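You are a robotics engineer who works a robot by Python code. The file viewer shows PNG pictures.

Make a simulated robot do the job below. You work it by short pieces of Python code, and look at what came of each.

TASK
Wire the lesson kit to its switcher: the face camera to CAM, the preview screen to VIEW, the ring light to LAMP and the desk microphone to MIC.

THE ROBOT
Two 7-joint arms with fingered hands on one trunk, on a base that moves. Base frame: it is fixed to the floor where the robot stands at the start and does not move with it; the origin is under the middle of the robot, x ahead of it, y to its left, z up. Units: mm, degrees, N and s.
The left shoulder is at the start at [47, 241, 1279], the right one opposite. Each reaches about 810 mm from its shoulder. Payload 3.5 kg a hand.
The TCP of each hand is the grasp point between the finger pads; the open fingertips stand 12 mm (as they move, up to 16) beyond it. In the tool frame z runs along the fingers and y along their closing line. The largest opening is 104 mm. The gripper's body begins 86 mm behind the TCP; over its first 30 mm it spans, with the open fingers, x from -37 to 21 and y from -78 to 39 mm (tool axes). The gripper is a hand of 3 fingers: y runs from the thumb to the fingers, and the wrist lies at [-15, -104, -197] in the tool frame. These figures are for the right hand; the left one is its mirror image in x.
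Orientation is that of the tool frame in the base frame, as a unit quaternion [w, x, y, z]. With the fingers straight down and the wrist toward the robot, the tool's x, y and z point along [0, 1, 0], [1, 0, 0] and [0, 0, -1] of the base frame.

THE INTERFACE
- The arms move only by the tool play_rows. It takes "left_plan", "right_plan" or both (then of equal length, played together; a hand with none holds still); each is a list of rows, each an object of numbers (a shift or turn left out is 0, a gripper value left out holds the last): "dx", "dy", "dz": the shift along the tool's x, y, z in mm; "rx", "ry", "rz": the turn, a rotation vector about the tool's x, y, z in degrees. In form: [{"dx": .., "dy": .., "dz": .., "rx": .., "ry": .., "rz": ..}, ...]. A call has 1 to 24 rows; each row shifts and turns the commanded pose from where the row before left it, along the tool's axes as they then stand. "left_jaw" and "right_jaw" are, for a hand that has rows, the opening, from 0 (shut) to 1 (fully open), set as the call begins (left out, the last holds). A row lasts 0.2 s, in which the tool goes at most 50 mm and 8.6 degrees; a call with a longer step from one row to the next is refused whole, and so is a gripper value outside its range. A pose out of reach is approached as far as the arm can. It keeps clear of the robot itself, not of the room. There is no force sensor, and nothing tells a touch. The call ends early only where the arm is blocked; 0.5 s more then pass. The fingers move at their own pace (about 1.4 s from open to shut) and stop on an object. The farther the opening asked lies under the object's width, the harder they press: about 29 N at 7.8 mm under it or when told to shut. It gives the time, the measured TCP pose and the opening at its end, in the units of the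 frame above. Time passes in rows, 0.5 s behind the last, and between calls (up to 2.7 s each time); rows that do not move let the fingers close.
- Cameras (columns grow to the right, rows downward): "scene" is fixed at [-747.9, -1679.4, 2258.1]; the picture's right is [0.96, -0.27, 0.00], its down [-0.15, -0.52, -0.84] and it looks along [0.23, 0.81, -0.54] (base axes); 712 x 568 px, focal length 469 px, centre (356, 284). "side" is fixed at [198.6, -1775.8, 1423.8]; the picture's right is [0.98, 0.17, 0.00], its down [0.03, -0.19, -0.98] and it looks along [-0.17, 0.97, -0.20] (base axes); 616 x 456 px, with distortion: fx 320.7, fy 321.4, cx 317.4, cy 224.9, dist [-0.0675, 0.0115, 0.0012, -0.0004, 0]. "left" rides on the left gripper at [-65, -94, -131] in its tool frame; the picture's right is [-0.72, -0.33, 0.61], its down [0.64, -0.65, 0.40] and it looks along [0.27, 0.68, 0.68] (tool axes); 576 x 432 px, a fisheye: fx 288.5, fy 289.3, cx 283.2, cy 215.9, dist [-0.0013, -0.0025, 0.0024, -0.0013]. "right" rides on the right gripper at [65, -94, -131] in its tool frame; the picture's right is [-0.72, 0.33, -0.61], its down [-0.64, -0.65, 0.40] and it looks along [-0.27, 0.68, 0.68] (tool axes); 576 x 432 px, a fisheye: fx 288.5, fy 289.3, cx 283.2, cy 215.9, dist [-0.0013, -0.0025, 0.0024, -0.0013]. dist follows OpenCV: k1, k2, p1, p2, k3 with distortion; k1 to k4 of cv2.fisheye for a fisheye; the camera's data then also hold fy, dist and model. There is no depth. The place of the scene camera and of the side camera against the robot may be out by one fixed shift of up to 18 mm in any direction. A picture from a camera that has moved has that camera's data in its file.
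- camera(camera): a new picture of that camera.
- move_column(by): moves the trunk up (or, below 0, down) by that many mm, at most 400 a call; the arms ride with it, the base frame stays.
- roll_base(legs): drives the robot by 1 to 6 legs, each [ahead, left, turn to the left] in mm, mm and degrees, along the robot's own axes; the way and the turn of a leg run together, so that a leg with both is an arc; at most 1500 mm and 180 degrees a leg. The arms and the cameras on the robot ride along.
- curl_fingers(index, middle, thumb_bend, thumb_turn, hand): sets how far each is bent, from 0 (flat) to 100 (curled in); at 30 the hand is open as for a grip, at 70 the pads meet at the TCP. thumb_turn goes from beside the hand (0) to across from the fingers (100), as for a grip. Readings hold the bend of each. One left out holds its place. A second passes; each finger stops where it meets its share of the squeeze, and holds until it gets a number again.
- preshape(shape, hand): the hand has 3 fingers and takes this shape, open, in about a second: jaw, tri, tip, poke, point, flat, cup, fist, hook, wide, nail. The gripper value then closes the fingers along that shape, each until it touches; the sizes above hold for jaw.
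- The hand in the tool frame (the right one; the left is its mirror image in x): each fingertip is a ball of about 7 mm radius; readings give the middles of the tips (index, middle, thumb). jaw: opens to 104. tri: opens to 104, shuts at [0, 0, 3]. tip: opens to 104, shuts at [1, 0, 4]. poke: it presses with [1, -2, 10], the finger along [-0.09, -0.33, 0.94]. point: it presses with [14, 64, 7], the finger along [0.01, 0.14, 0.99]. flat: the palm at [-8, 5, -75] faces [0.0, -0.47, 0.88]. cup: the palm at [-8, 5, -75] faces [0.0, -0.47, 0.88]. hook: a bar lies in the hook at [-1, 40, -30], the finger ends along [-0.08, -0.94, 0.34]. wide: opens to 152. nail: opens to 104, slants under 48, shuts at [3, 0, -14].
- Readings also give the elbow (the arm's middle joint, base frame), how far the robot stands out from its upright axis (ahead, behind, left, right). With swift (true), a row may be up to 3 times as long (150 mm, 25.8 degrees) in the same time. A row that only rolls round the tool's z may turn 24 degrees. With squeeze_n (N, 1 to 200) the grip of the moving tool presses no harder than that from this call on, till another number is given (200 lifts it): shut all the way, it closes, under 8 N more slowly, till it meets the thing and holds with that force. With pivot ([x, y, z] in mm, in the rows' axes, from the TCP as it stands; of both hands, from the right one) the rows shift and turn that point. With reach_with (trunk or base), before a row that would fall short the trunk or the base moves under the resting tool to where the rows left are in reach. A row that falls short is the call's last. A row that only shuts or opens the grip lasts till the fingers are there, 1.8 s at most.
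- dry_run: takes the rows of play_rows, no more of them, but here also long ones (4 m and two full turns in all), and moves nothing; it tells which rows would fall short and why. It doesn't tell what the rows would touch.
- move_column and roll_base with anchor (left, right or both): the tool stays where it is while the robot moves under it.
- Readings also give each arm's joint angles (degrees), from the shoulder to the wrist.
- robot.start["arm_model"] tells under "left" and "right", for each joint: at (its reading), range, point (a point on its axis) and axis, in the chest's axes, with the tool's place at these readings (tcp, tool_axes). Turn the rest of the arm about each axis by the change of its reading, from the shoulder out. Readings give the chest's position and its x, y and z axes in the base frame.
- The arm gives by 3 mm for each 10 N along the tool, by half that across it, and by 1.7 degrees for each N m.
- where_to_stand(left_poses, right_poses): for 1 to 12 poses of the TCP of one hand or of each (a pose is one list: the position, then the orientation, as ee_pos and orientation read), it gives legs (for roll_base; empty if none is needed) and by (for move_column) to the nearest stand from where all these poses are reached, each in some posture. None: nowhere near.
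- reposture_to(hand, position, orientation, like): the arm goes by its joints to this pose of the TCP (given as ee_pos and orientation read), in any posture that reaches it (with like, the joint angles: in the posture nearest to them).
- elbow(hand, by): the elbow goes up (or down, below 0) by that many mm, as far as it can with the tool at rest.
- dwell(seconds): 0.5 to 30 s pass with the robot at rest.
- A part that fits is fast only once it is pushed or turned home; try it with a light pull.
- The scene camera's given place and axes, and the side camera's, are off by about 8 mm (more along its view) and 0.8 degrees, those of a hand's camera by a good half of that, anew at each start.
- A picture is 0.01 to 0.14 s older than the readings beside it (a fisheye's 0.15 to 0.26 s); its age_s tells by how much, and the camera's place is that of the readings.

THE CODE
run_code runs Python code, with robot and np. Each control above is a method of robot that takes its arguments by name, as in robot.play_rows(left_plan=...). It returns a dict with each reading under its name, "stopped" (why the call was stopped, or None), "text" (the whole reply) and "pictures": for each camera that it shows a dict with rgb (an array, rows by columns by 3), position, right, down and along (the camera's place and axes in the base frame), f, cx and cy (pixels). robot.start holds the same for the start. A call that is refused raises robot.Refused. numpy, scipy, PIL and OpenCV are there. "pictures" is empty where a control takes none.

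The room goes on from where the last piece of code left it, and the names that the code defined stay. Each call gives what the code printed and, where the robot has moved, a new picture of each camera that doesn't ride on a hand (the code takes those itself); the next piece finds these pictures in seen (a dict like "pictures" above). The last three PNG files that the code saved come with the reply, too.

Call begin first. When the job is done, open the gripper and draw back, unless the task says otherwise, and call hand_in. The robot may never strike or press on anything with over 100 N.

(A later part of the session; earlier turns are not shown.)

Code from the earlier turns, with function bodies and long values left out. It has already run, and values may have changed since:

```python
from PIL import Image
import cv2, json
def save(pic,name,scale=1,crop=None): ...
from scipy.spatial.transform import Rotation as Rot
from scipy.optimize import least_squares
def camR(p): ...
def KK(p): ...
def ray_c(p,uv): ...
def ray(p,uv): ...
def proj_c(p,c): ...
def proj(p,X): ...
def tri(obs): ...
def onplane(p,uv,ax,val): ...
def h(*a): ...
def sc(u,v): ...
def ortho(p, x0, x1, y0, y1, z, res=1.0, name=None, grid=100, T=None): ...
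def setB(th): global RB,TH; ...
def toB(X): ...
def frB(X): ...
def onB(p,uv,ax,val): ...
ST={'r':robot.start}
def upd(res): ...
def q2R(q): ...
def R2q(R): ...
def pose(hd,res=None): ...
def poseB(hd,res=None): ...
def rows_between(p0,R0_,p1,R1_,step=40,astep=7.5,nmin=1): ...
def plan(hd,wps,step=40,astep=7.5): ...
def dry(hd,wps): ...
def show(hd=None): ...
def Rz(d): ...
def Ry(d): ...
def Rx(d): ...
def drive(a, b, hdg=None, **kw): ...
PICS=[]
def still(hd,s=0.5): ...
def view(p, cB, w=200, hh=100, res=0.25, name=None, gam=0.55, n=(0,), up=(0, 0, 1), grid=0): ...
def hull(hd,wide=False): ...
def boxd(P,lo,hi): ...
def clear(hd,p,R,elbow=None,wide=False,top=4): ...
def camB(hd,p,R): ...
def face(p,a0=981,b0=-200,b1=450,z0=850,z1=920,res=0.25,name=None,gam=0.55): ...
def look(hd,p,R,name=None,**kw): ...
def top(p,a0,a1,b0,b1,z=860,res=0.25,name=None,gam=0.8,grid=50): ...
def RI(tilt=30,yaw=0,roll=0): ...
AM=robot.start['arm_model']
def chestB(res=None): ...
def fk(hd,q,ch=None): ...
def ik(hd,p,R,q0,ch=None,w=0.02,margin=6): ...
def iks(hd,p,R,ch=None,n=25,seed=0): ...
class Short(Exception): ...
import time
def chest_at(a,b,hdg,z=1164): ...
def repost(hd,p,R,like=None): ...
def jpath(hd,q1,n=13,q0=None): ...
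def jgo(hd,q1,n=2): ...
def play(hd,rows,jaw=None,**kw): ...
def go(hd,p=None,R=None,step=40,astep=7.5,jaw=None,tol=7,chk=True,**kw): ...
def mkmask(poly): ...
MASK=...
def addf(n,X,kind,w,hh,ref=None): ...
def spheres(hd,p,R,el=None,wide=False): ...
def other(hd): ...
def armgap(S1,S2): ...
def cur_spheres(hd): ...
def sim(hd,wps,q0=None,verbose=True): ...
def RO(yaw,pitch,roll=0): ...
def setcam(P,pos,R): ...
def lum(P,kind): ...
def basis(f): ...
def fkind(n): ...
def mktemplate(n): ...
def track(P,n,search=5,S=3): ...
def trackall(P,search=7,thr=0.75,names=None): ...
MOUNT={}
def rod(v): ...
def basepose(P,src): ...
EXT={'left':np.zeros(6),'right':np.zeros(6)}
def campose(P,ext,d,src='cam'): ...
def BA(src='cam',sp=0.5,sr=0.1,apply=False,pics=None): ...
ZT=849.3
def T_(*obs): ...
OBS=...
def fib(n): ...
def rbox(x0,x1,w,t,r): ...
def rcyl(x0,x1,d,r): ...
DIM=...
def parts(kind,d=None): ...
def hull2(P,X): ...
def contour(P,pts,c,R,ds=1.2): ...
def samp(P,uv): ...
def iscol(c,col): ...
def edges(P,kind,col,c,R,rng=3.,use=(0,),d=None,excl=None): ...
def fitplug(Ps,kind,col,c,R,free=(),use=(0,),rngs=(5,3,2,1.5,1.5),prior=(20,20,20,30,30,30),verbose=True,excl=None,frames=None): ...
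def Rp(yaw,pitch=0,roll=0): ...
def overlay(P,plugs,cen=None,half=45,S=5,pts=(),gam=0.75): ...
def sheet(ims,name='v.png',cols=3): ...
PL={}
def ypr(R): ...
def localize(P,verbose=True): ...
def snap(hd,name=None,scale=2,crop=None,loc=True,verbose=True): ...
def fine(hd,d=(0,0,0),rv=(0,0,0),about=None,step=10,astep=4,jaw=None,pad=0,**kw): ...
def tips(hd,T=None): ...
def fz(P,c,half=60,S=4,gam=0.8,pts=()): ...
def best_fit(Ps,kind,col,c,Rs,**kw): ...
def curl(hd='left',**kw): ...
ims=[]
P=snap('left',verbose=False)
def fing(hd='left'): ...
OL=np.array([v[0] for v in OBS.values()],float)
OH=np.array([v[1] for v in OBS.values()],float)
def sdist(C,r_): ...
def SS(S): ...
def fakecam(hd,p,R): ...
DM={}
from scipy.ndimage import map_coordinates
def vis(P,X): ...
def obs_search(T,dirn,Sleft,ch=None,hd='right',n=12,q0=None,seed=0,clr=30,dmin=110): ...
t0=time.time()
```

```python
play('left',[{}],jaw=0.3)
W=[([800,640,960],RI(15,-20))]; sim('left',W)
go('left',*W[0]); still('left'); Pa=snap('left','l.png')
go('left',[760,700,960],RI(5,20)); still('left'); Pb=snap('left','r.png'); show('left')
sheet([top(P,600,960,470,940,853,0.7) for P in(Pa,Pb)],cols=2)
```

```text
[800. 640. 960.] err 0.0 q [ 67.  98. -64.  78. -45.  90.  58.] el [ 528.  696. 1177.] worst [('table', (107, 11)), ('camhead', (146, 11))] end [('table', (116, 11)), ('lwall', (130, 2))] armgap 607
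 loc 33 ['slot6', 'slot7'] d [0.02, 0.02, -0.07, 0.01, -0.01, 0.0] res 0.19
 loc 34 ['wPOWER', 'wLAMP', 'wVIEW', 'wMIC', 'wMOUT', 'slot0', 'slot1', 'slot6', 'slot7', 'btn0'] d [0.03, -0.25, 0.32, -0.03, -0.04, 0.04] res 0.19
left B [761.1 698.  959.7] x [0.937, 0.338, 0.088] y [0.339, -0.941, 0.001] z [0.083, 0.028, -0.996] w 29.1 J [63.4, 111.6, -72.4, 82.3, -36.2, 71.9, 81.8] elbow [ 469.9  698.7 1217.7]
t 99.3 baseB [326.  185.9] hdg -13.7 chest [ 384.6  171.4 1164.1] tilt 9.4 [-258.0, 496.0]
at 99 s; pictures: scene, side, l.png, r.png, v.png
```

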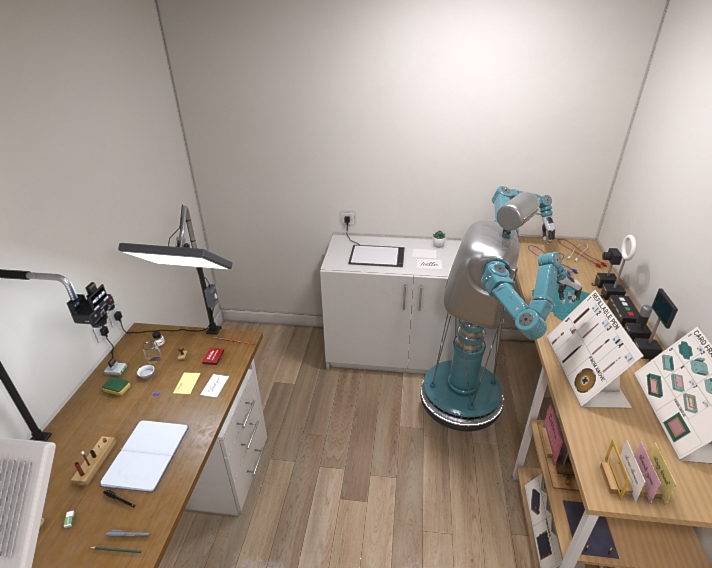

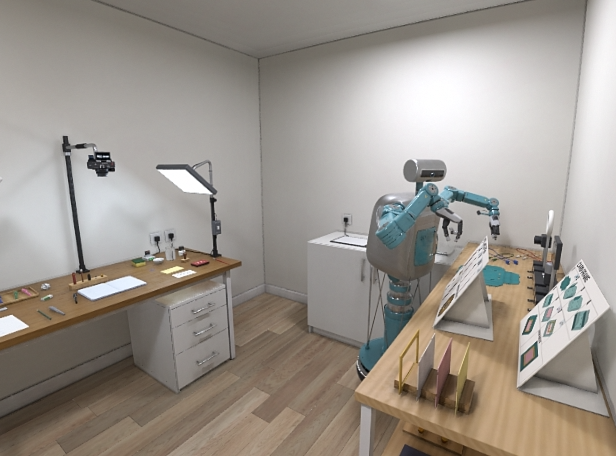

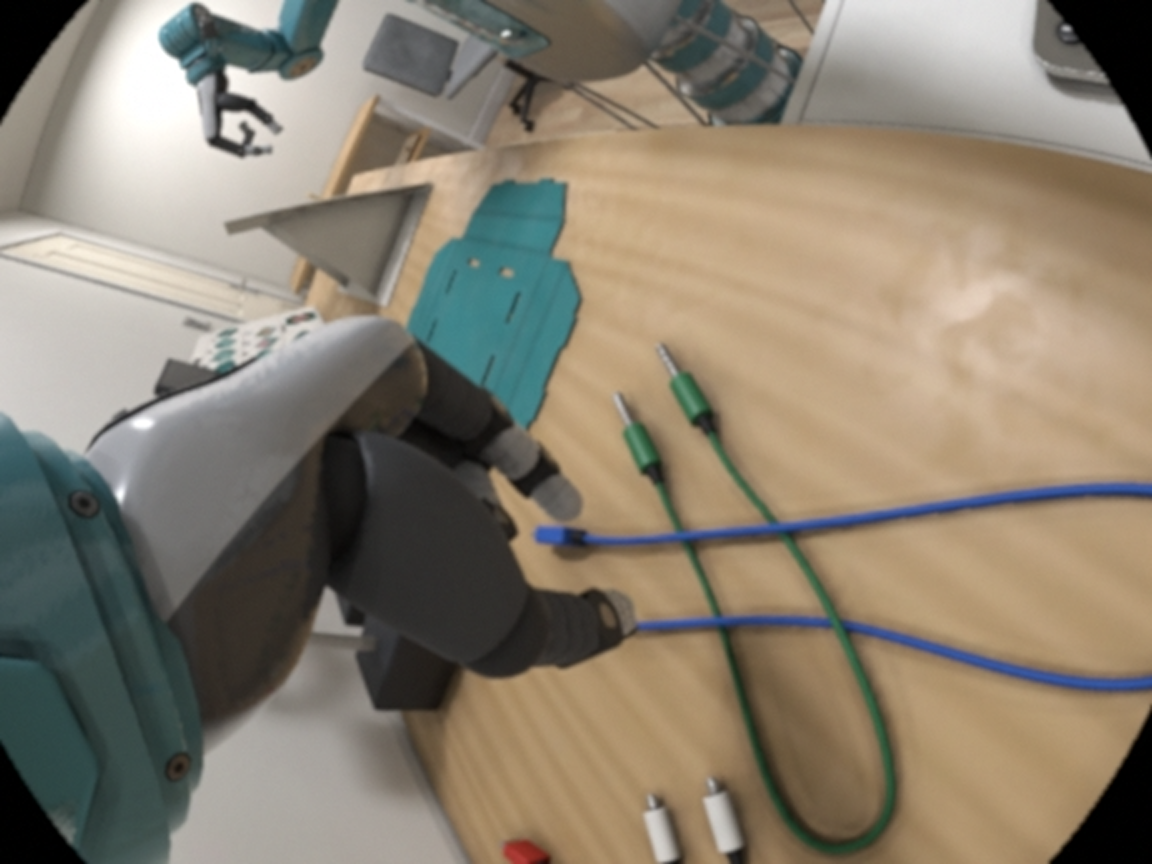

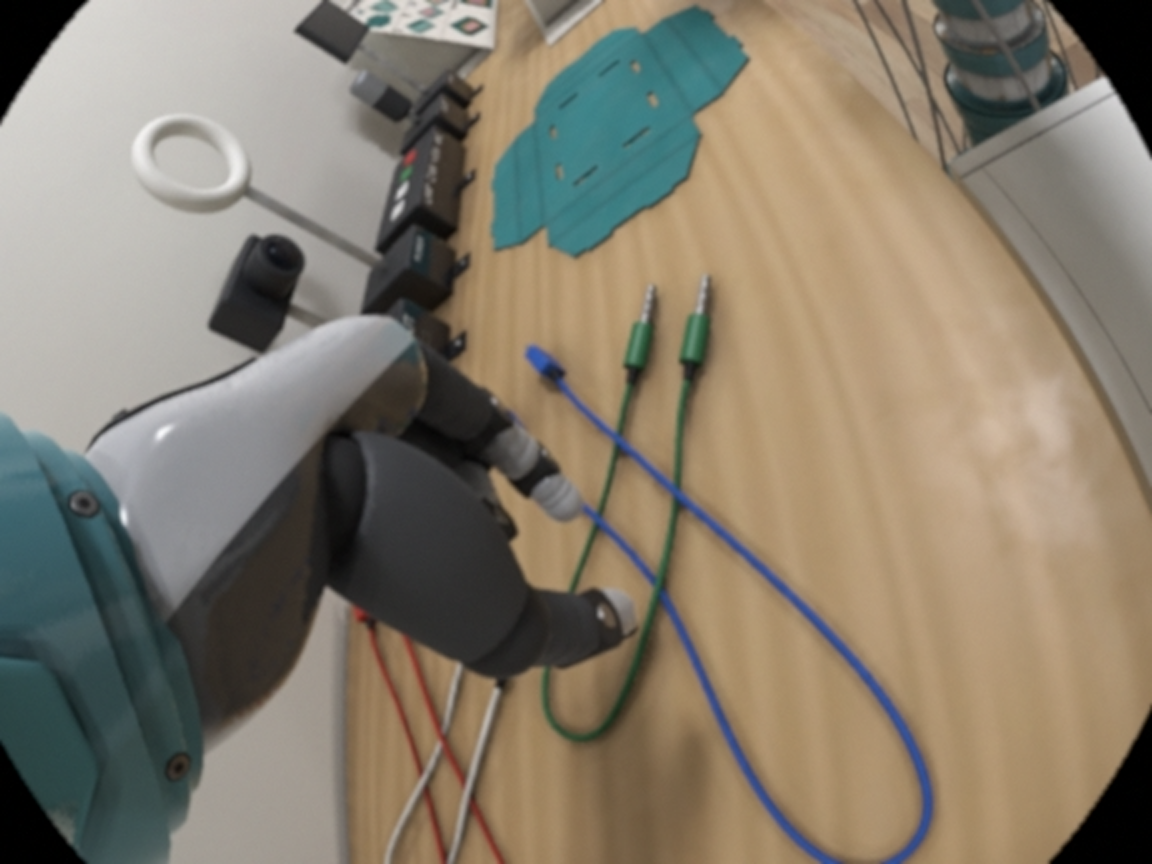

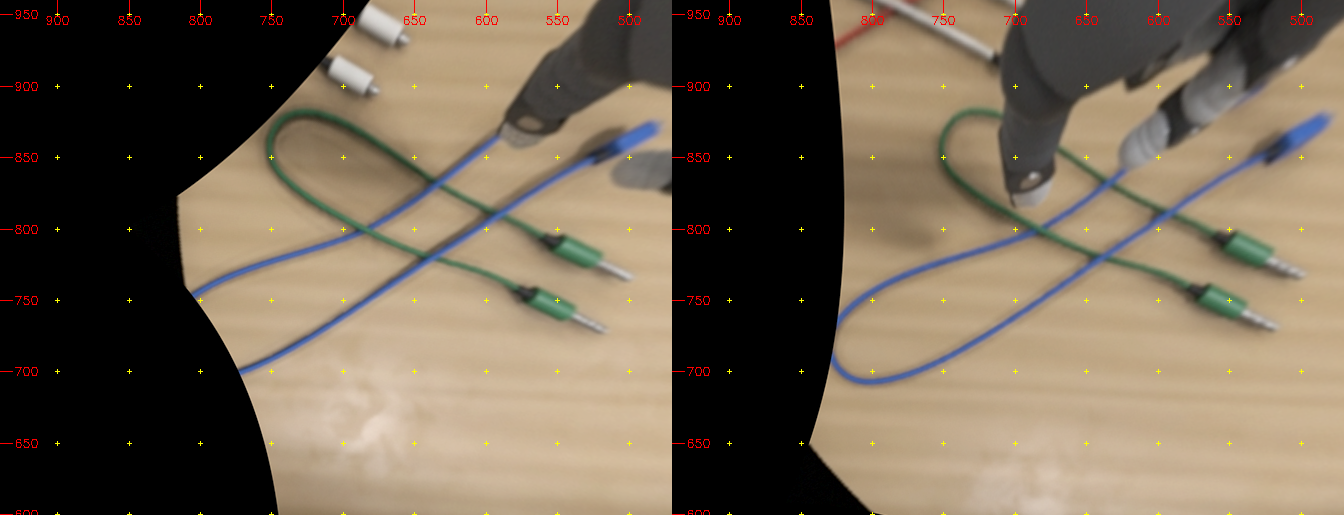

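```python
Ps=[PICS[i] for i in(8,20,26,33,34)]
c,R,d=fitplug(Ps,'jack','green',[783,542,855.8],Rp(-116),free=('L','W')); PL['G1']=('jack',c,R)
c,R,d=fitplug(Ps,'jack','green',[747,560,855.8],Rp(-116),free=('L','W')); PL['G2']=('jack',c,R)
sheet([overlay(PICS[i],[PL['G2'],PL['G1']],half=60,S=3) for i in(8,20,26,33,34)])
for t in(10,20,30):
    sim('left',[([760,600,940],RI(t,-50)),([749,564,920],RI(t,-115)),([749,564,860],RI(t,-115))])
print(dry('left',[([760,600,940],RI(20,-50)),([749,564,920],RI(20,-115)),([749,564,860],RI(20,-115))]))
```

```text
jack green c [783.1, 541.96, 857.37] ypr [-115.7, 1.6, -0.0] n [40, 50, 42, 40, 39] rms px 0.33 sd [0.07, 0.12, 0.09, 0.01, 0.66, 0.28] {'L': np.float64(27.11), 'W': np.float64(11.64)}
jack green c [747.29, 559.82, 856.89] ypr [-116.4, 1.6, 0.0] n [72, 51, 60, 42, 43] rms px 0.38 sd [0.05, 0.07, 0.08, 0.01, 0.51, 0.26] {'L': np.float64(27.79), 'W': np.float64(12.45)}
[760. 600. 940.] err 0.0 q [ 66.  93. -63.  86. -55. 102.  46.] el [ 549.  690. 1166.] worst [('lwall', (92, 2)), ('table', (114, 11))] end [('table', (97, 11)), ('plant', (163, 'fore'))] armgap 665
[749. 564. 920.] err 0.1 q [ 117.   80. -118.  100.  -75.  114.    7.] el [ 609.  665. 1172.] worst [('table', (77, 11)), ('camhead', (106, 2))] end [('table', (77, 11)), ('camhead', (106, 2))] armgap 596
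[749. 564. 860.] err 0.0 q [ 109.   77. -122.   97.  -77.  104.    4.] el [ 622.  657. 1162.] worst [('table', (17, 11)), ('camhead', (95, 2))] end [('table', (17, 11)), ('camhead', (95, 2))] armgap 600
[760. 600. 940.] err 0.0 q [ 68.  97. -69.  86. -47.  97.  35.] el [ 530.  695. 1176.] worst [('lwall', (90, 2)), ('table', (114, 11))] end [('table', (96, 11)), ('lwall', (164, 1))] armgap 671
[749. 564. 920.] err 0.1 q [ 118.   79. -122.   93.  -69.  114.   -3.] el [ 611.  664. 1173.] worst [('table', (76, 11)), ('camhead', (112, 2))] end [('table', (76, 11)), ('camhead', (112, 2))] armgap 623
[749. 564. 860.] err 0.0 q [ 110.   76. -125.   90.  -70.  104.   -7.] el [ 625.  655. 1163.] worst [('table', (16, 11)), ('camhead', (103, 2))] end [('table', (16, 11)), ('camhead', (103, 2))] armgap 625
[760. 600. 940.] err 0.0 q [ 71. 100. -76.  85. -40.  93.  24.] el [ 514.  698. 1180.] worst [('lwall', (88, 2)), ('table', (114, 11))] end [('table', (94, 11)), ('lwall', (148, 2))] armgap 677
[749. 564. 920.] err 0.1 q [ 121.   77. -129.   85.  -62.  114.  -15.] el [ 618.  659. 1177.] worst [('table', (74, 11)), ('camhead', (122, 2))] end [('table', (74, 11)), ('camhead', (122, 2))] armgap 636
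[749. 564. 860.] err 0.0 q [ 112.   73. -131.   81.  -61.  104.  -20.] el [ 636.  648. 1166.] worst [('table', (14, 11)), ('camhead', (117, 2))] end [('table', (14, 11)), ('camhead', (117, 2))] armgap 632
every row is in reach
left fingertips at the last pose, as now bent (base frame): [[894.0, 240.0, 857.0], [918.0, 228.0, 907.0], [925.0, 207.0, 857.0]]
at 99 s; pictures: scene, side, v.png
```

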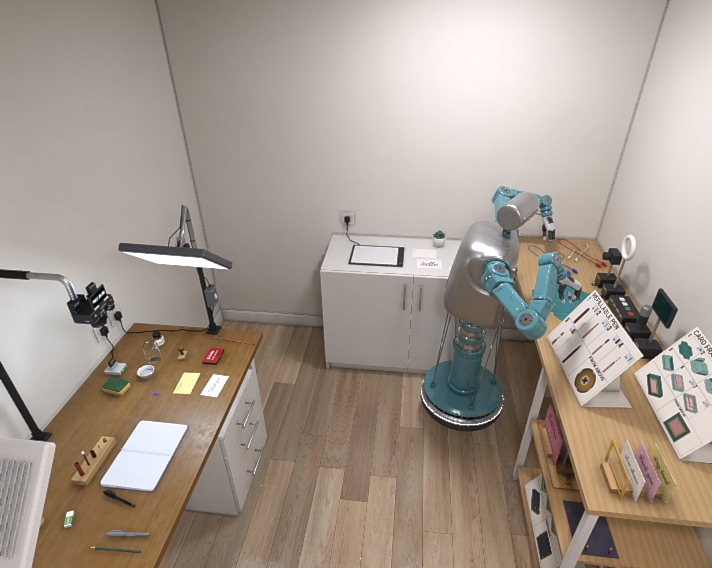

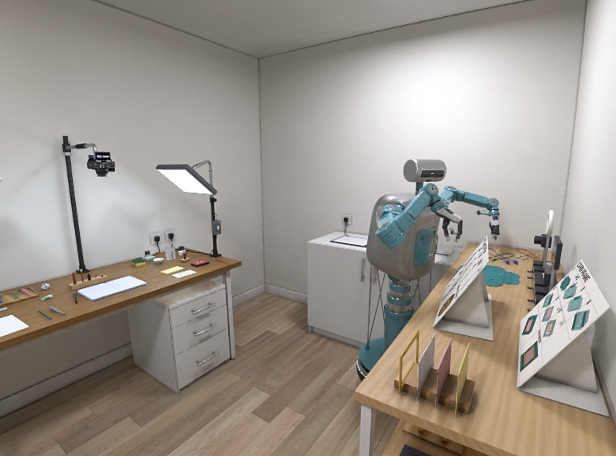

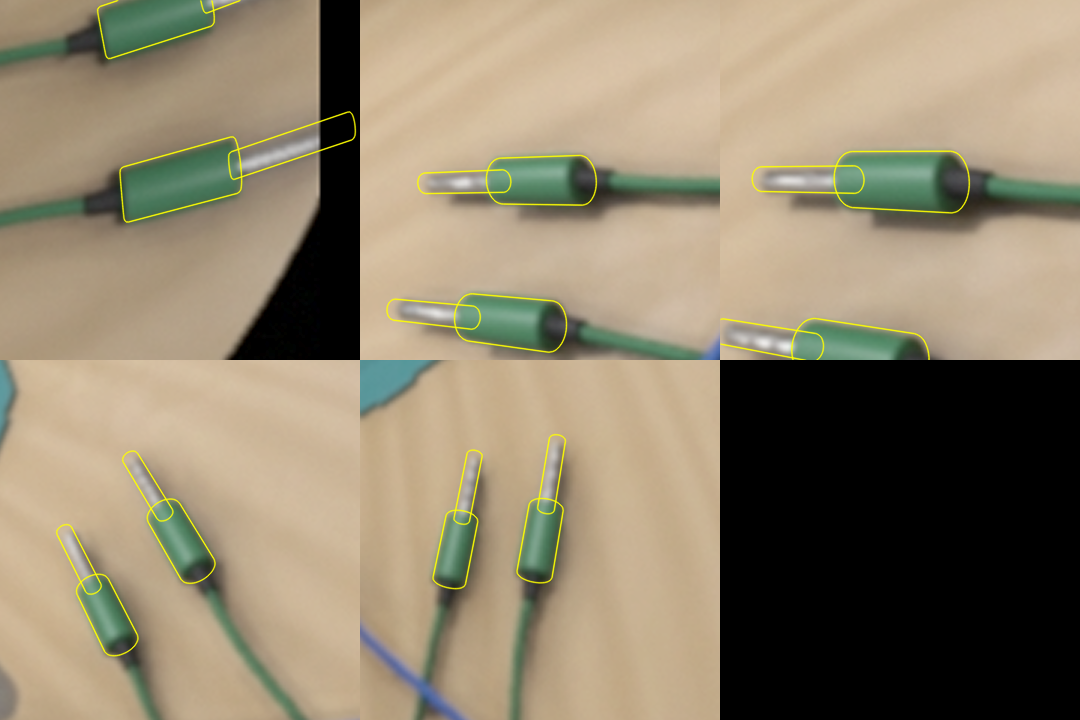

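```python
def edges(P,kind,col,c,R,rng=3.,use=(0,),d=None,excl=None):
    ps=parts(kind,d); hs=[contour(P,p_,c,R) for p_ in ps]; out=[]; ts=np.arange(-rng-4,rng+4.01,0.25)
    for k in use:
        for i,j,t,n in hs[k][0]:
            Xl=ps[k][i]*(1-t)+ps[k][j]*t; u=proj(P,frB(c+R@Xl))
            if not(6<u[0]<570 and 6<u[1]<426) or np.hypot(u[0]-283,u[1]-216)>314: continue
            if any(cv2.pointPolygonTest(hs[m][1].astype(np.float32),(float(u[0]),float(u[1])),True)>-1.5 for m in range(3) if m!=k): continue
            if excl is not None and excl(P,u,c+R@Xl): continue
            tg=np.array([-n[1],n[0]]); pr=samp(P,u+ts[None,:,None]*n+np.array([-.6,0,.6])[:,None,None]*tg).mean(0)
            if k==0 and col!='white': ch={'blue':pr[:,2]-pr[:,0],'red':pr[:,0]-1.3*pr[:,1],'green':pr[:,1]-0.8*pr[:,0]-0.2*pr[:,2]}[col]
            else: ch=pr[:,2]
            g=-(ch[4:]-ch[:-4]); tt=ts[2:-2]; ok=abs(tt)<=rng; m=np.argmax(np.where(ok,g,-1e9))
            if g[m]<4 or abs(tt[m])>=rng-0.01: continue
            cin,cout=pr[m+2-7],pr[m+2+9]
            if k==0 and (not iscol(cin,col) or iscol(cout,col)): continue
            dv=cin-cout
            if np.linalg.norm(dv)<18: continue
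            ch=pr@dv/np.linalg.norm(dv); g=-(ch[4:]-ch[:-4]); m0=m; m=m0-5+np.argmax(g[m0-5:m0+6])
            if abs(m-m0)>=5: continue
            den=g[m-1]+g[m+1]-2*g[m]; s=tt[m]+(0.25*(g[m-1]-g[m+1])/(2*den) if den<0 else 0)
            out.append((k,i,j,t,n,u+s*n))
    return out
play('left',[{}],jaw=0.27)
go('left',[760,600,940],RI(20,-50)); still('left'); Pc=snap('left')
go('left',[749,564,900],RI(20,-116)); still('left'); Pd=snap('left','l.png'); show('left'); fing()
Ps=[PICS[i] for i in(8,20,26,33,34)]+[Pc,Pd]
for k in('G1','G2'):
    c,R,d=fitplug(Ps,'jack','green',*PL[k][1:],free=('L','W')); PL[k]=('jack',c,R)
c,R,d=fitplug([PICS[i] for i in(8,9,10,11,20,21,26)],'hdmi','blue',[897.5,537.8,859],Rp(-58,0,90),free=('L','W','T'))
c,R,d=fitplug([PICS[i] for i in(8,9,11,33)],'dc','white',*PL['W1'][1:],free=('L','W'))
```

```text
loc 35 ['wPOWER', 'wLAMP', 'wVIEW', 'wMIC', 'wMOUT'] d [-0.32, -0.37, 0.61, -0.04, -0.01, 0.02] res 0.18
left B [748.1 563.7 900.1] x [-0.41, -0.845, 0.344] y [-0.901, 0.434, -0.008] z [-0.142, -0.313, -0.939] w 28.3 J [87.5, 79.7, -89.6, 92.1, -74.2, 115.9, -3.7] elbow [ 607.8  664.6 1146. ]
t 105.4 baseB [326.  185.9] hdg -13.7 chest [ 382.2  171.9 1166.6] tilt 9.3 [-261.0, 493.0]
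tip [58.0, 93.0, 59.0, 100.0] [[-1.5, 21.4, 4.2], [9.2, -3.2, -46.8], [-0.1, -21.7, 3.3]] 28.3
jack green c [783.4, 541.26, 856.06] ypr [-116.0, -0.4, -0.0] n [32, 28, 52, 38, 23, 12, 59] rms px 0.23 sd [0.06, 0.1, 0.07, 0.01, 0.48, 0.17] {'L': np.float64(28.69), 'W': np.float64(13.44)}
jack green c [747.21, 559.61, 856.12] ypr [-115.5, 1.9, -0.0] n [64, 34, 55, 37, 25, 31, 51] rms px 0.38 sd [0.05, 0.08, 0.08, 0.01, 0.52, 0.23] {'L': np.float64(28.27), 'W': np.float64(13.32)}
hdmi blue c [897.4, 537.82, 859.25] ypr [-58.1, 0.1, 90.4] n [56, 52, 122, 64, 55, 52, 69] rms px 0.2 sd [0.03, 0.03, 0.04, 0.2, 0.13, 0.22] {'L': np.float64(27.33), 'W': np.float64(20.04), 'T': np.float64(10.43)}
dc white c [939.84, 675.11, 857.04] ypr [-119.4, -1.0, 0.0] n [36, 41, 21, 36] rms px 0.2 sd [0.15, 0.17, 0.12, 0.01, 0.81, 0.7] {'L': np.float64(25.65), 'W': np.float64(10.58)}
at 105 s; pictures: scene, side, l.png
```

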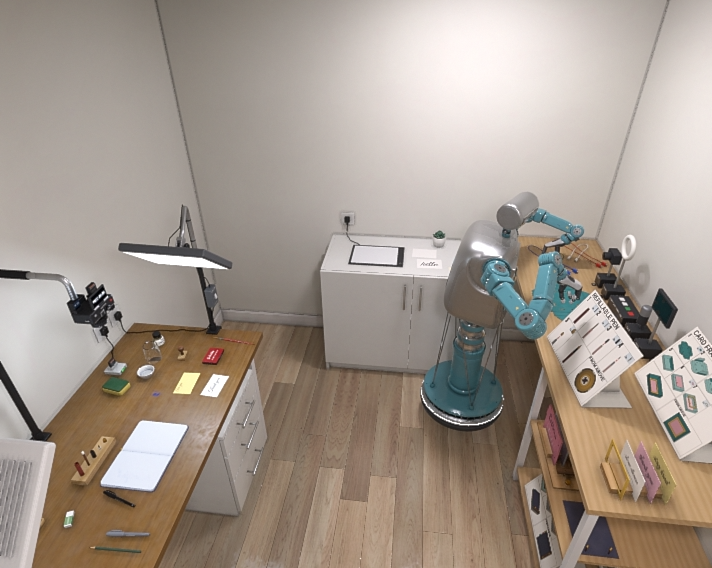

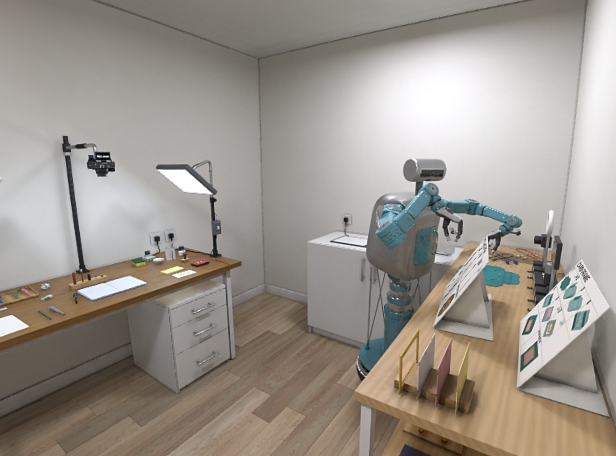

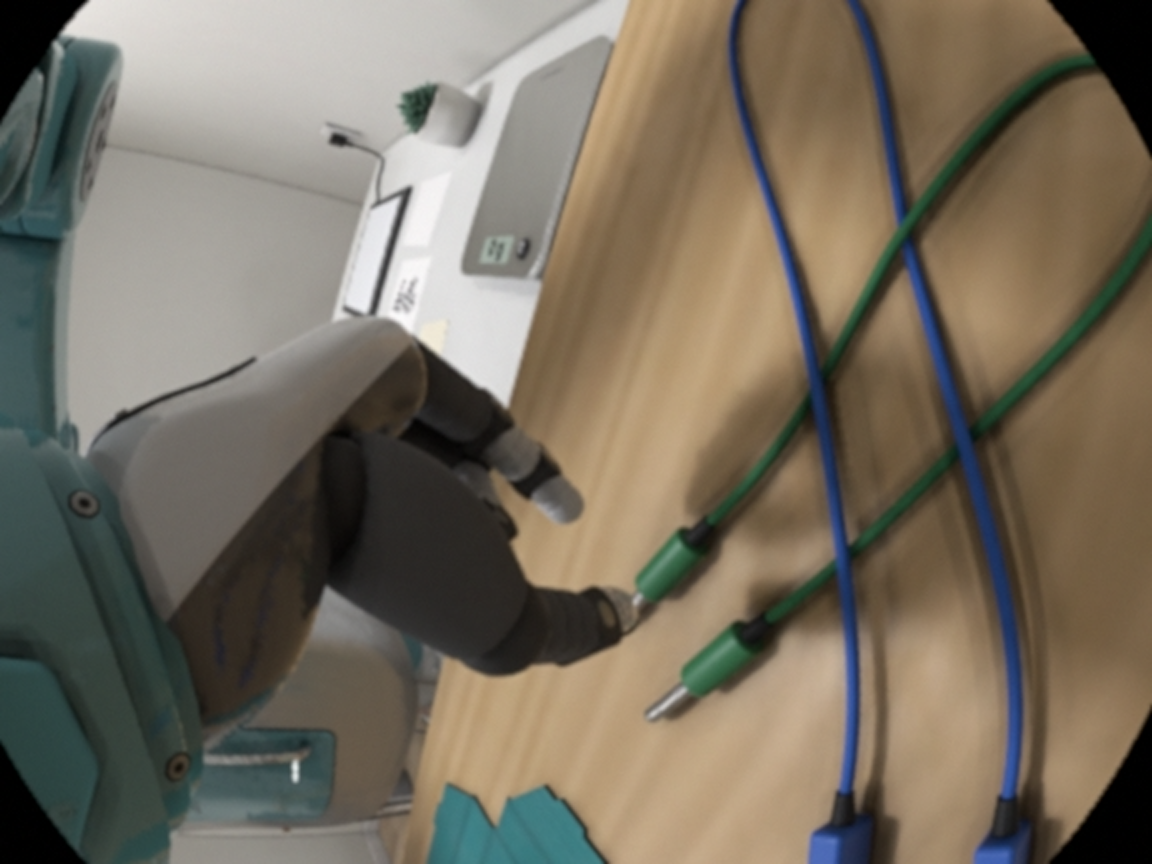

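```python
DIM['hdmi'].update(L=27.5,W=20.,T=10.5); DIM['dc'].update(L=25.6,W=10.8); DIM['jack'].update(L=28.5,W=13.4)
res=upd(robot.elbow(hand='left',by=25)); show('left')
def servo(hd,p,R,n=2,tol=0.5,step=10,verbose=True):
    for i in range(n+1):
        P=snap(hd,verbose=False); tp,tR=P['T']; d=np.array(p)-tp; rv=np.degrees(Rot.from_matrix(R@tR.T).as_rotvec())
        if verbose: print('  servo err',d.round(2).tolist(),rv.round(2).tolist(),len(P['obs']))
        if i==n or (np.linalg.norm(d)<tol and np.linalg.norm(rv)<0.4): break
        res=fine(hd,d,rv,step=step,pad=2)
        if res['stopped']: raise Short(res['stopped'])
    return P
def grasp_pose(c,yaw,tilt,along=0.,hball=7.9,z0=None):
    R=RI(tilt,yaw); u=Rz(yaw)@[1,0,0]; mid=np.array([c[0],c[1],(ZT if z0 is None else z0)+hball])+along*u
    return mid-R@np.array([-0.4,-0.6,3.6]),R
c=PL['G2'][1]; pg,Rg=grasp_pose(c,-116,20); print(pg)
P1=servo('left',pg+[0,0,14],Rg,2,0.8); show('left')
P2=servo('left',pg,Rg,2,0.6); print(tips('left',P2['T']))
sheet([overlay(P,[PL['G2']],half=55,S=4,pts=tips('left',P['T'])) for P in(P1,P2)])
```

```text
left B [749.6 564.  901.2] x [-0.41, -0.845, 0.344] y [-0.901, 0.434, -0.008] z [-0.142, -0.313, -0.939] w 28.3 J [108.5, 78.6, -114.9, 91.8, -70.9, 111.4, -5.2] elbow [ 611.6  662.5 1168.6]
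t 106.7 baseB [326.  185.9] hdg -13.7 chest [ 381.6  171.5 1168.6] tilt 9.2 [-261.0, 493.0]
[747.1 560.6 860.7]
  servo err [-2.34, -2.8, -26.62] [0.36, 0.33, -0.23] 0
  servo err [1.6, -0.65, -0.57] [-0.03, -0.28, -0.25] 0
  servo err [0.23, 0.36, -0.3] [-0.14, 0.15, 0.33] 0
left B [748.  559.7 875. ] x [-0.417, -0.843, 0.339] y [-0.896, 0.443, -0.001] z [-0.149, -0.304, -0.941] w 28.3 J [106.7, 77.6, -116.5, 92.0, -71.6, 107.9, -5.5] elbow [ 619.8  658.6 1159.8]
t 108.4 baseB [326.  185.9] hdg -13.7 chest [ 382.4  173.3 1162.2] tilt 9.5 [-257.0, 497.0]
  servo err [0.23, 0.36, -14.3] [-0.14, 0.15, 0.33] 0
  servo err [-1.01, -1.17, -2.05] [0.09, -0.07, -0.05] 0
  servo err [-0.89, -0.66, -1.18] [-0.01, 0.29, -0.07] 0
[[728.8 568.9 858.4]
 [753.8 566.5 909.1]
 [767.  550.9 858.9]]
at 110 s; pictures: scene, side, v.png
```

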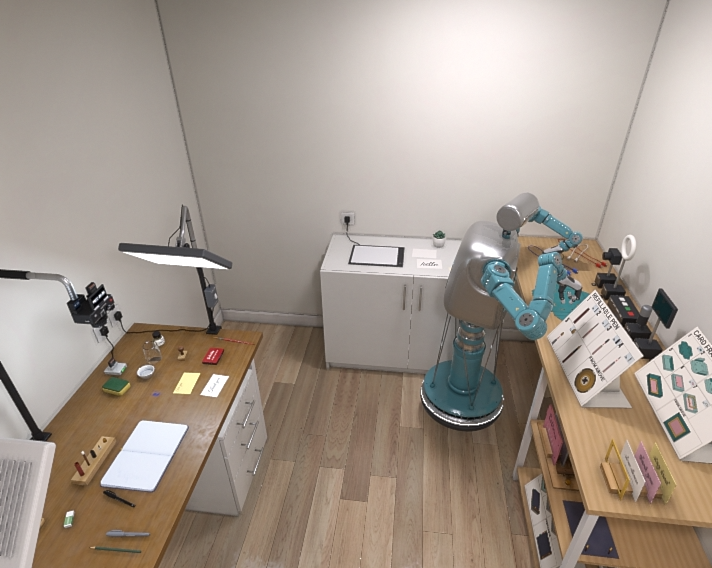

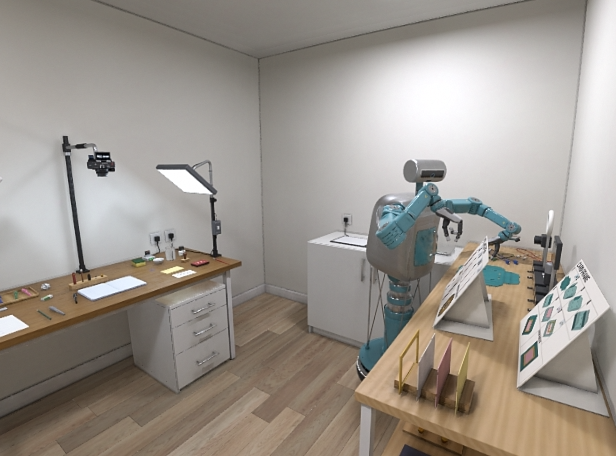

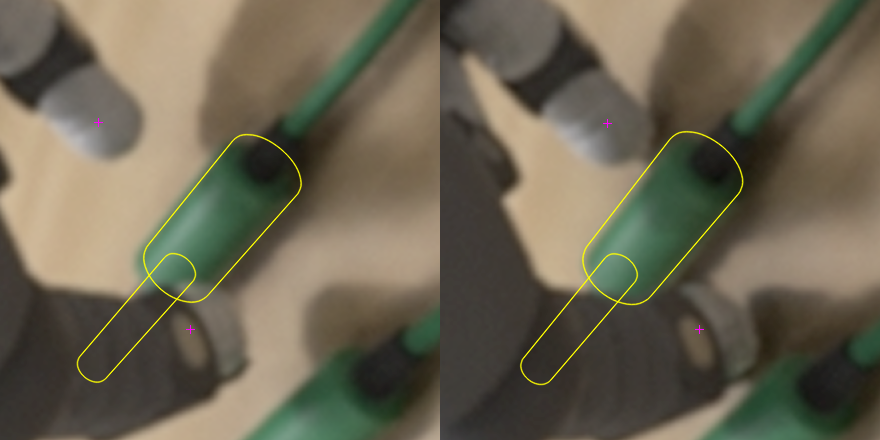

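```python
fine('left',[0,0,1.0],pad=1); P0=snap('left'); print(P0['T'][0]); fing()
play('left',[{}],jaw=0.0,squeeze_n=25); fing(); still('left'); fing(); P1=snap('left'); print(P1['T'][0])
fine('left',[0,0,15],step=5); still('left'); fing(); P2=snap('left'); print(P2['T'][0])
fine('left',[0,0,30],step=10); still('left'); fing(); P3=snap('left','l.png'); print(P3['T'][0])
sheet([fz(P,P['T'][0],half=55,S=4,pts=tips('left',P['T'])) for P in(P1,P2,P3)])
```

```text
[748.7 561.5 863.1]
tip [59.0, 93.0, 60.0, 100.0] [[0.3, 20.5, 3.7], [9.2, -3.2, -46.8], [-0.2, -21.5, 3.0]] 27.1
tip [60.0, 93.0, 65.0, 100.0] [[0.5, 18.5, 4.0], [9.2, -3.2, -46.8], [0.1, -15.2, 2.4]] 17.0
tip [61.0, 93.0, 68.0, 100.0] [[-0.1, 15.0, 6.2], [9.2, -3.2, -46.8], [-0.1, -10.9, 2.9]] 4.2
[745.4 561.3 863.6]
tip [65.0, 100.0, 68.0, 100.0] [[-1.2, 13.3, 5.1], [7.5, -3.1, -57.5], [0.3, -10.3, 2.0]] 7.0
[746.9 559.8 873.9]
tip [65.0, 100.0, 68.0, 100.0] [[-1.2, 13.3, 5.1], [7.5, -3.1, -57.5], [0.3, -10.3, 2.0]] 7.0
[746.  560.1 904.8]
at 116 s; pictures: scene, side, l.png, v.png
```

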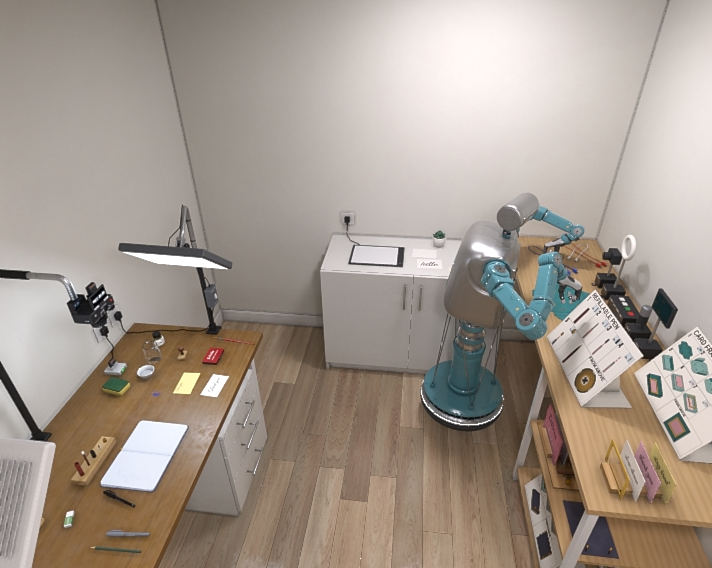

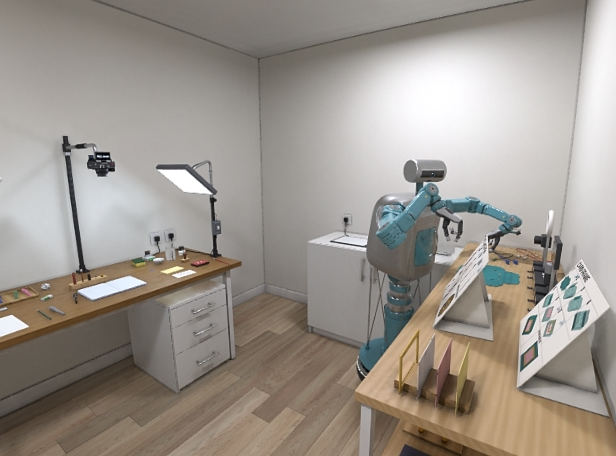

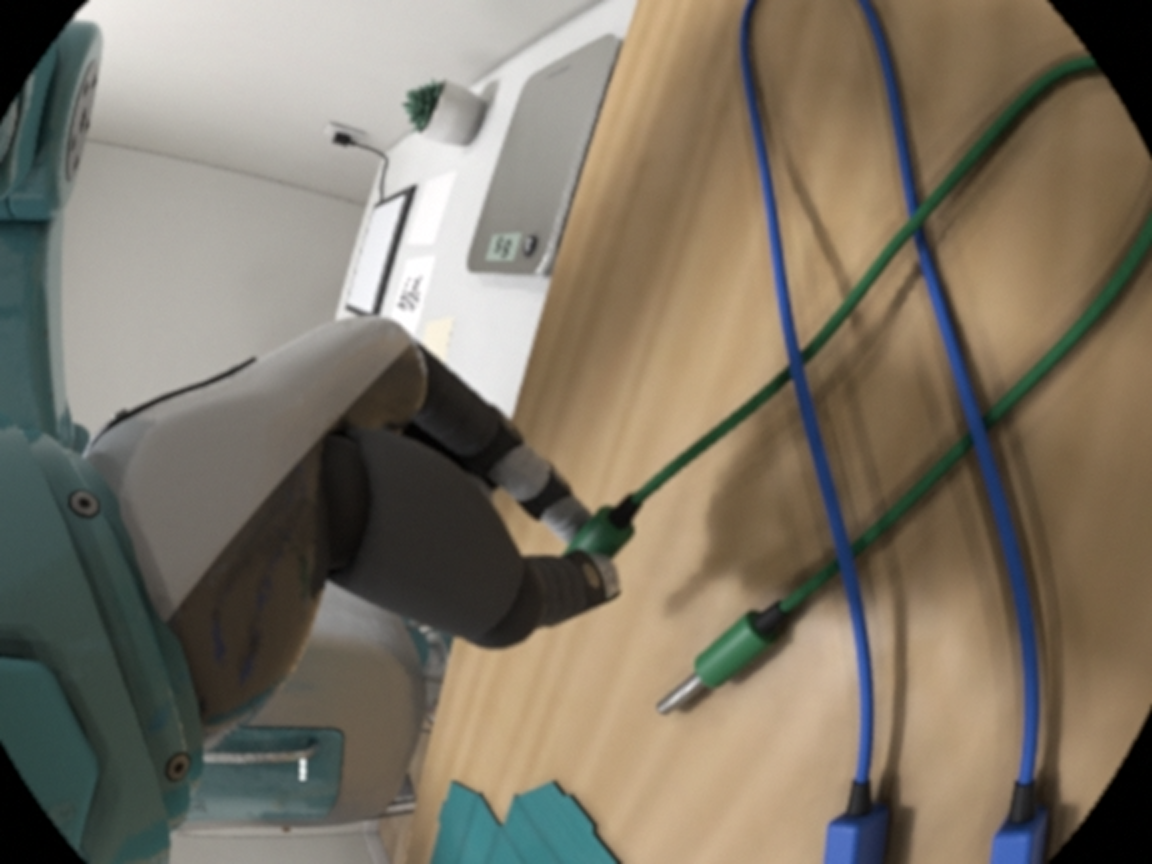

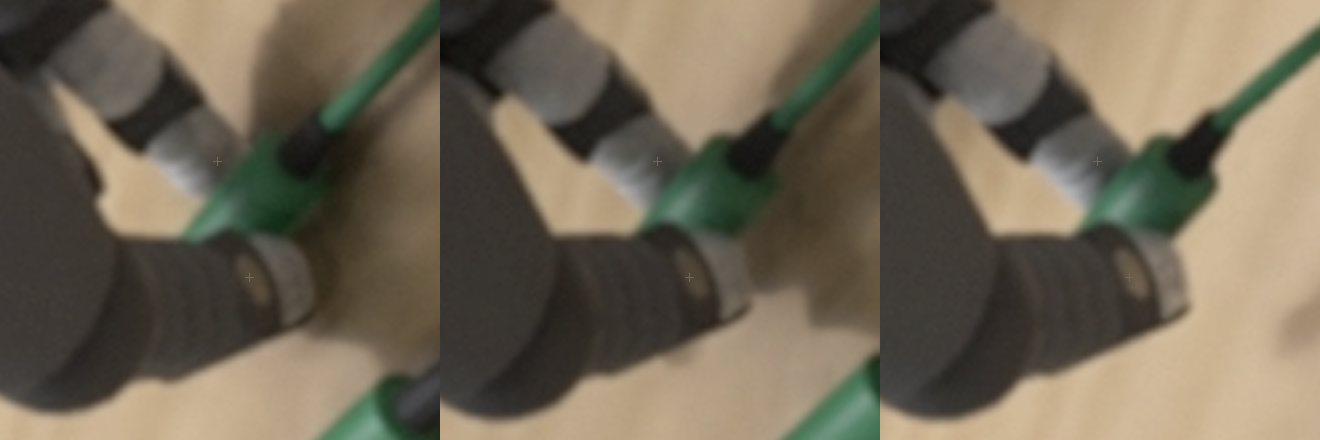

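```python
def zoomscene(name='s.png'):
    s=robot.camera(camera='scene')['pictures']['scene']; d=robot.camera(camera='side')['pictures']['side']
    a=cv2.resize(np.asarray(s['rgb'])[190:370,490:680],None,fx=4,fy=4,interpolation=cv2.INTER_CUBIC); b=cv2.resize(np.asarray(d['rgb'])[170:350,430:590],None,fx=4,fy=4,interpolation=cv2.INTER_CUBIC)
    Image.fromarray(np.hstack([a,b])).save(name)
W=[([755,575,930],RI(20,-70)),([780,620,1020],RI(25,-20)),([790,630,1130],RI(35,10))]
sim('left',W)
ims=[]
for w in W:
    go('left',*w,step=15,astep=5); still('left'); P=snap('left',verbose=False); ims.append(np.asarray(P['rgb'])); fing()
sheet(ims,cols=2); zoomscene()
```

```text
[755. 575. 930.] err 0.0 q [ 112.   91. -110.   88.  -55.  106.   27.] el [ 558.  687. 1155.] worst [('table', (66, 11)), ('camhead', (122, 2))] end [('table', (86, 11)), ('plant', (156, 'fore'))] armgap 634
[ 780.  620. 1020.] err 0.0 q [120. 106. -95.  90. -52.  96.  67.] el [ 482.  702. 1137.] worst [('table', (101, 11)), ('plant', (149, 'fore'))] end [('plant', (122, 'fore')), ('lwall', (138, 2))] armgap 658
[ 790.  630. 1130.] err 0.0 q [125. 112. -76. 103. -63.  87. 101.] el [ 452.  701. 1129.] worst [('plant', (114, 'fore')), ('lwall', (151, 2))] end [('plant', (114, 'fore')), ('lwall', (164, 'fore'))] armgap 646
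tip [64.0, 100.0, 68.0, 100.0] [[0.0, 12.7, 5.1], [7.8, -2.0, -59.8], [0.7, -9.8, 3.5]] 6.1
tip [64.0, 100.0, 68.0, 100.0] [[0.0, 12.7, 5.1], [7.8, -2.0, -59.8], [-1.6, -9.4, 3.0]] 6.1
tip [64.0, 100.0, 68.0, 100.0] [[0.0, 12.7, 5.1], [7.8, -2.0, -59.8], [-1.6, -9.4, 3.0]] 6.1
at 125 s; pictures: scene, side, v.png, s.png
```

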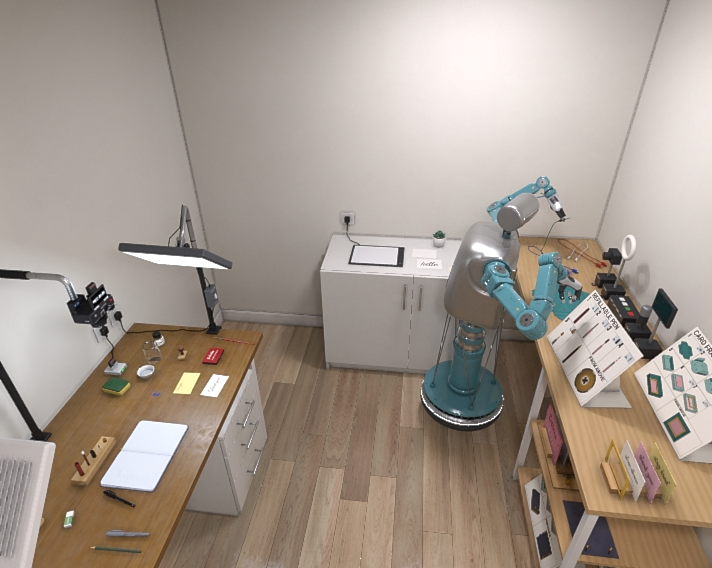

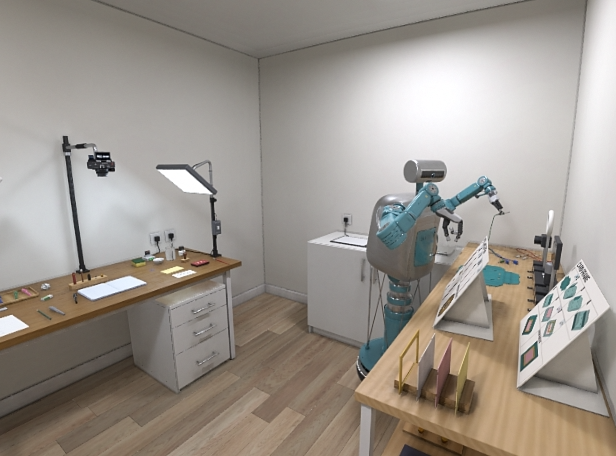

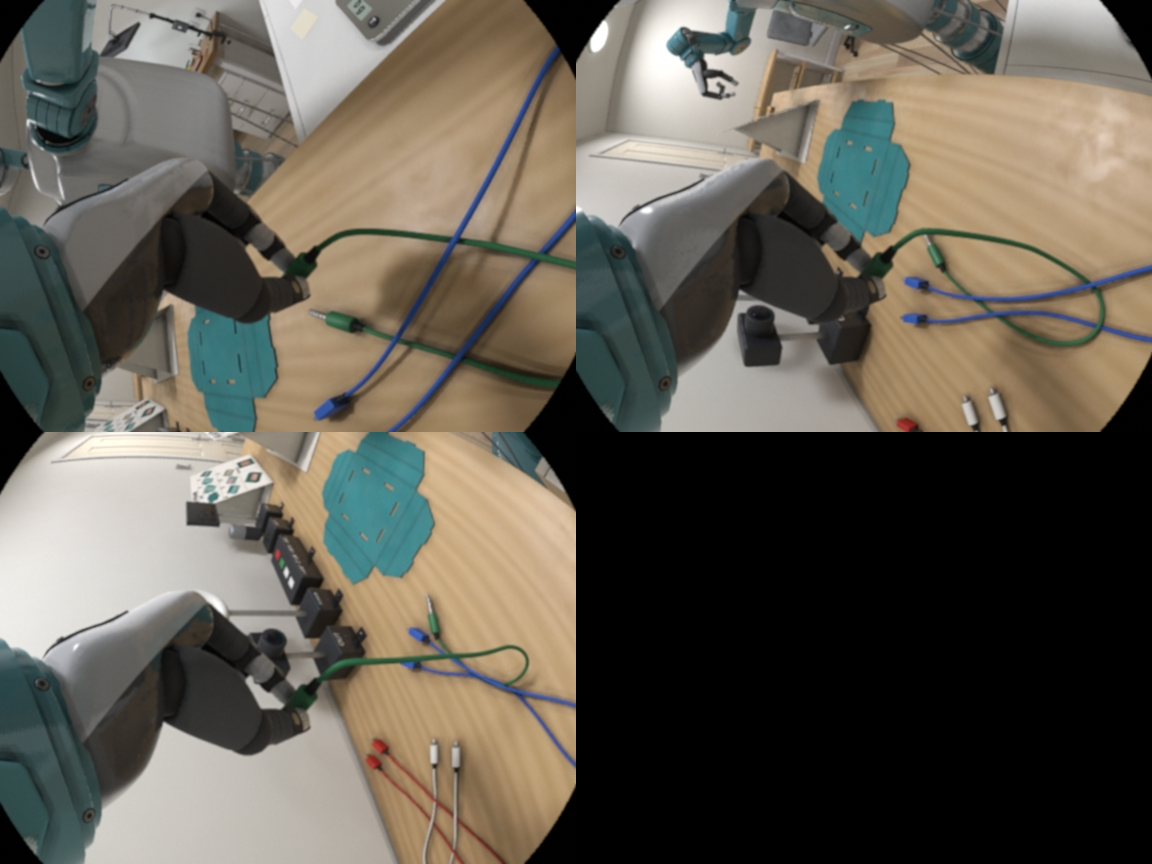

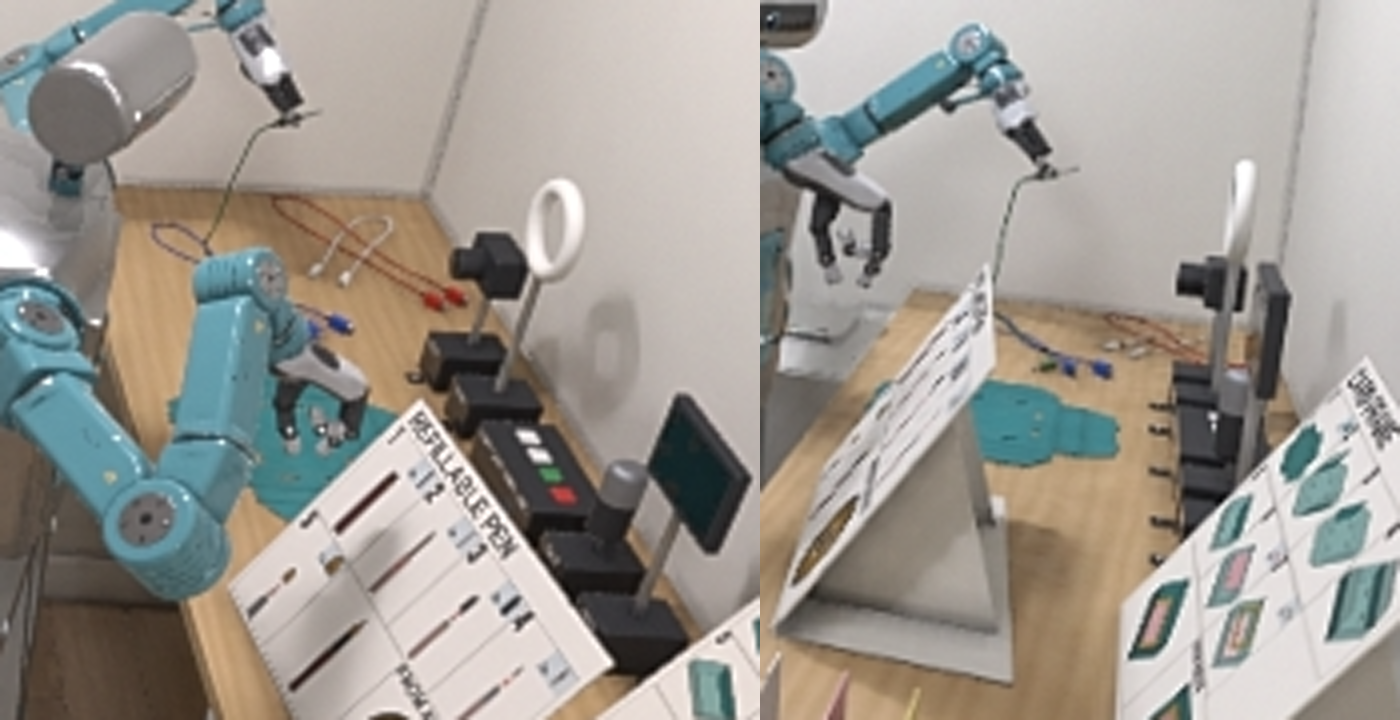

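```python
W=[([660,-40,1130],RO(20,10)),([720,110,1100],RO(50,25))]
sim('right',W); print(dry('right',W)[:100])
for w in W: go('right',*w)
show('right'); still('right'); Pr=snap('right','r.png')
W=[([780,660,1220],RI(50,20)),([770,660,1300],RI(65,30))]
sim('left',W); print(dry('left',W)[:300])
```

```text
[ 660.  -40. 1130.] err 2.5 q [  87.   45.  -33.  142.   82. -101.   52.] el [ 513. -319. 1133.] worst [('board1_7', (66, 10)), ('board1_8', (72, 10))] end [('board1_8', (73, 10)), ('board1_7', (78, 10))] armgap 604
[ 720.  110. 1100.] err 0.0 q [ 75.  28. -45. 133.  64. -74.  28.] el [ 568. -249. 1059.] worst [('board1_8', (76, 10)), ('board1_7', (81, 10))] end [('board1_4', (76, 'fore')), ('board1_3', (79, 'fore'))] armgap 452
every row is in reach
right fingertips at the last pose, as now bent (base frame): [[718.0, -175.0, 
right B [ 720.5  108.4 1101.2] x [-0.766, 0.643, 0.001] y [0.584, 0.695, 0.419] z [0.269, 0.321, -0.908] w 14.1 J [78.5, 31.5, -49.6, 133.0, 65.2, -68.9, 29.5] elbow [ 560.  -264.  1078.3]
t 127.3 baseB [326.  185.9] hdg -13.7 chest [ 384.2  171.  1163.9] tilt 9.5 [-257.0, 497.0]
 loc 50 ['wOUT', 'wPOWER', 'wCAM', 'wVIEW', 'wMIC', 'wMOUT', 'slot0', 'slot1', 'slot2', 'slot3', 'slot4', 'slot5', 'slot6', 'slot7', 'btn2', 'btn3'] d [1.0, 0.43, -0.77, 0.01, 0.02, 0.03] res 0.08
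[ 780.  660. 1220.] err 0.0 q [130. 111. -64. 105. -72.  88. 107.] el [ 453.  701. 1128.] worst [('plant', (111, 'fore')), ('lwall', (166, 'fore'))] end [('plant', (113, 'fore')), ('lwall', (169, 'fore'))] armgap 470
[ 770.  660. 1300.] err 0.0 q [132. 107. -54. 112. -84.  87. 116.] el [ 468.  702. 1138.] worst [('plant', (116, 'fore')), ('lwall', (176, 'fore'))] end [('plant', (123, 'fore')), ('lwall', (175, 'fore'))] armgap 489
every row is in reach
left fingertips at the last pose, as now bent (base frame): [[973.0, 293.0, 1296.0], [917.0, 300.0, 1332.0], [968.0, 314.0, 1297.0]]
at 128 s; pictures: scene, side, r.png
```

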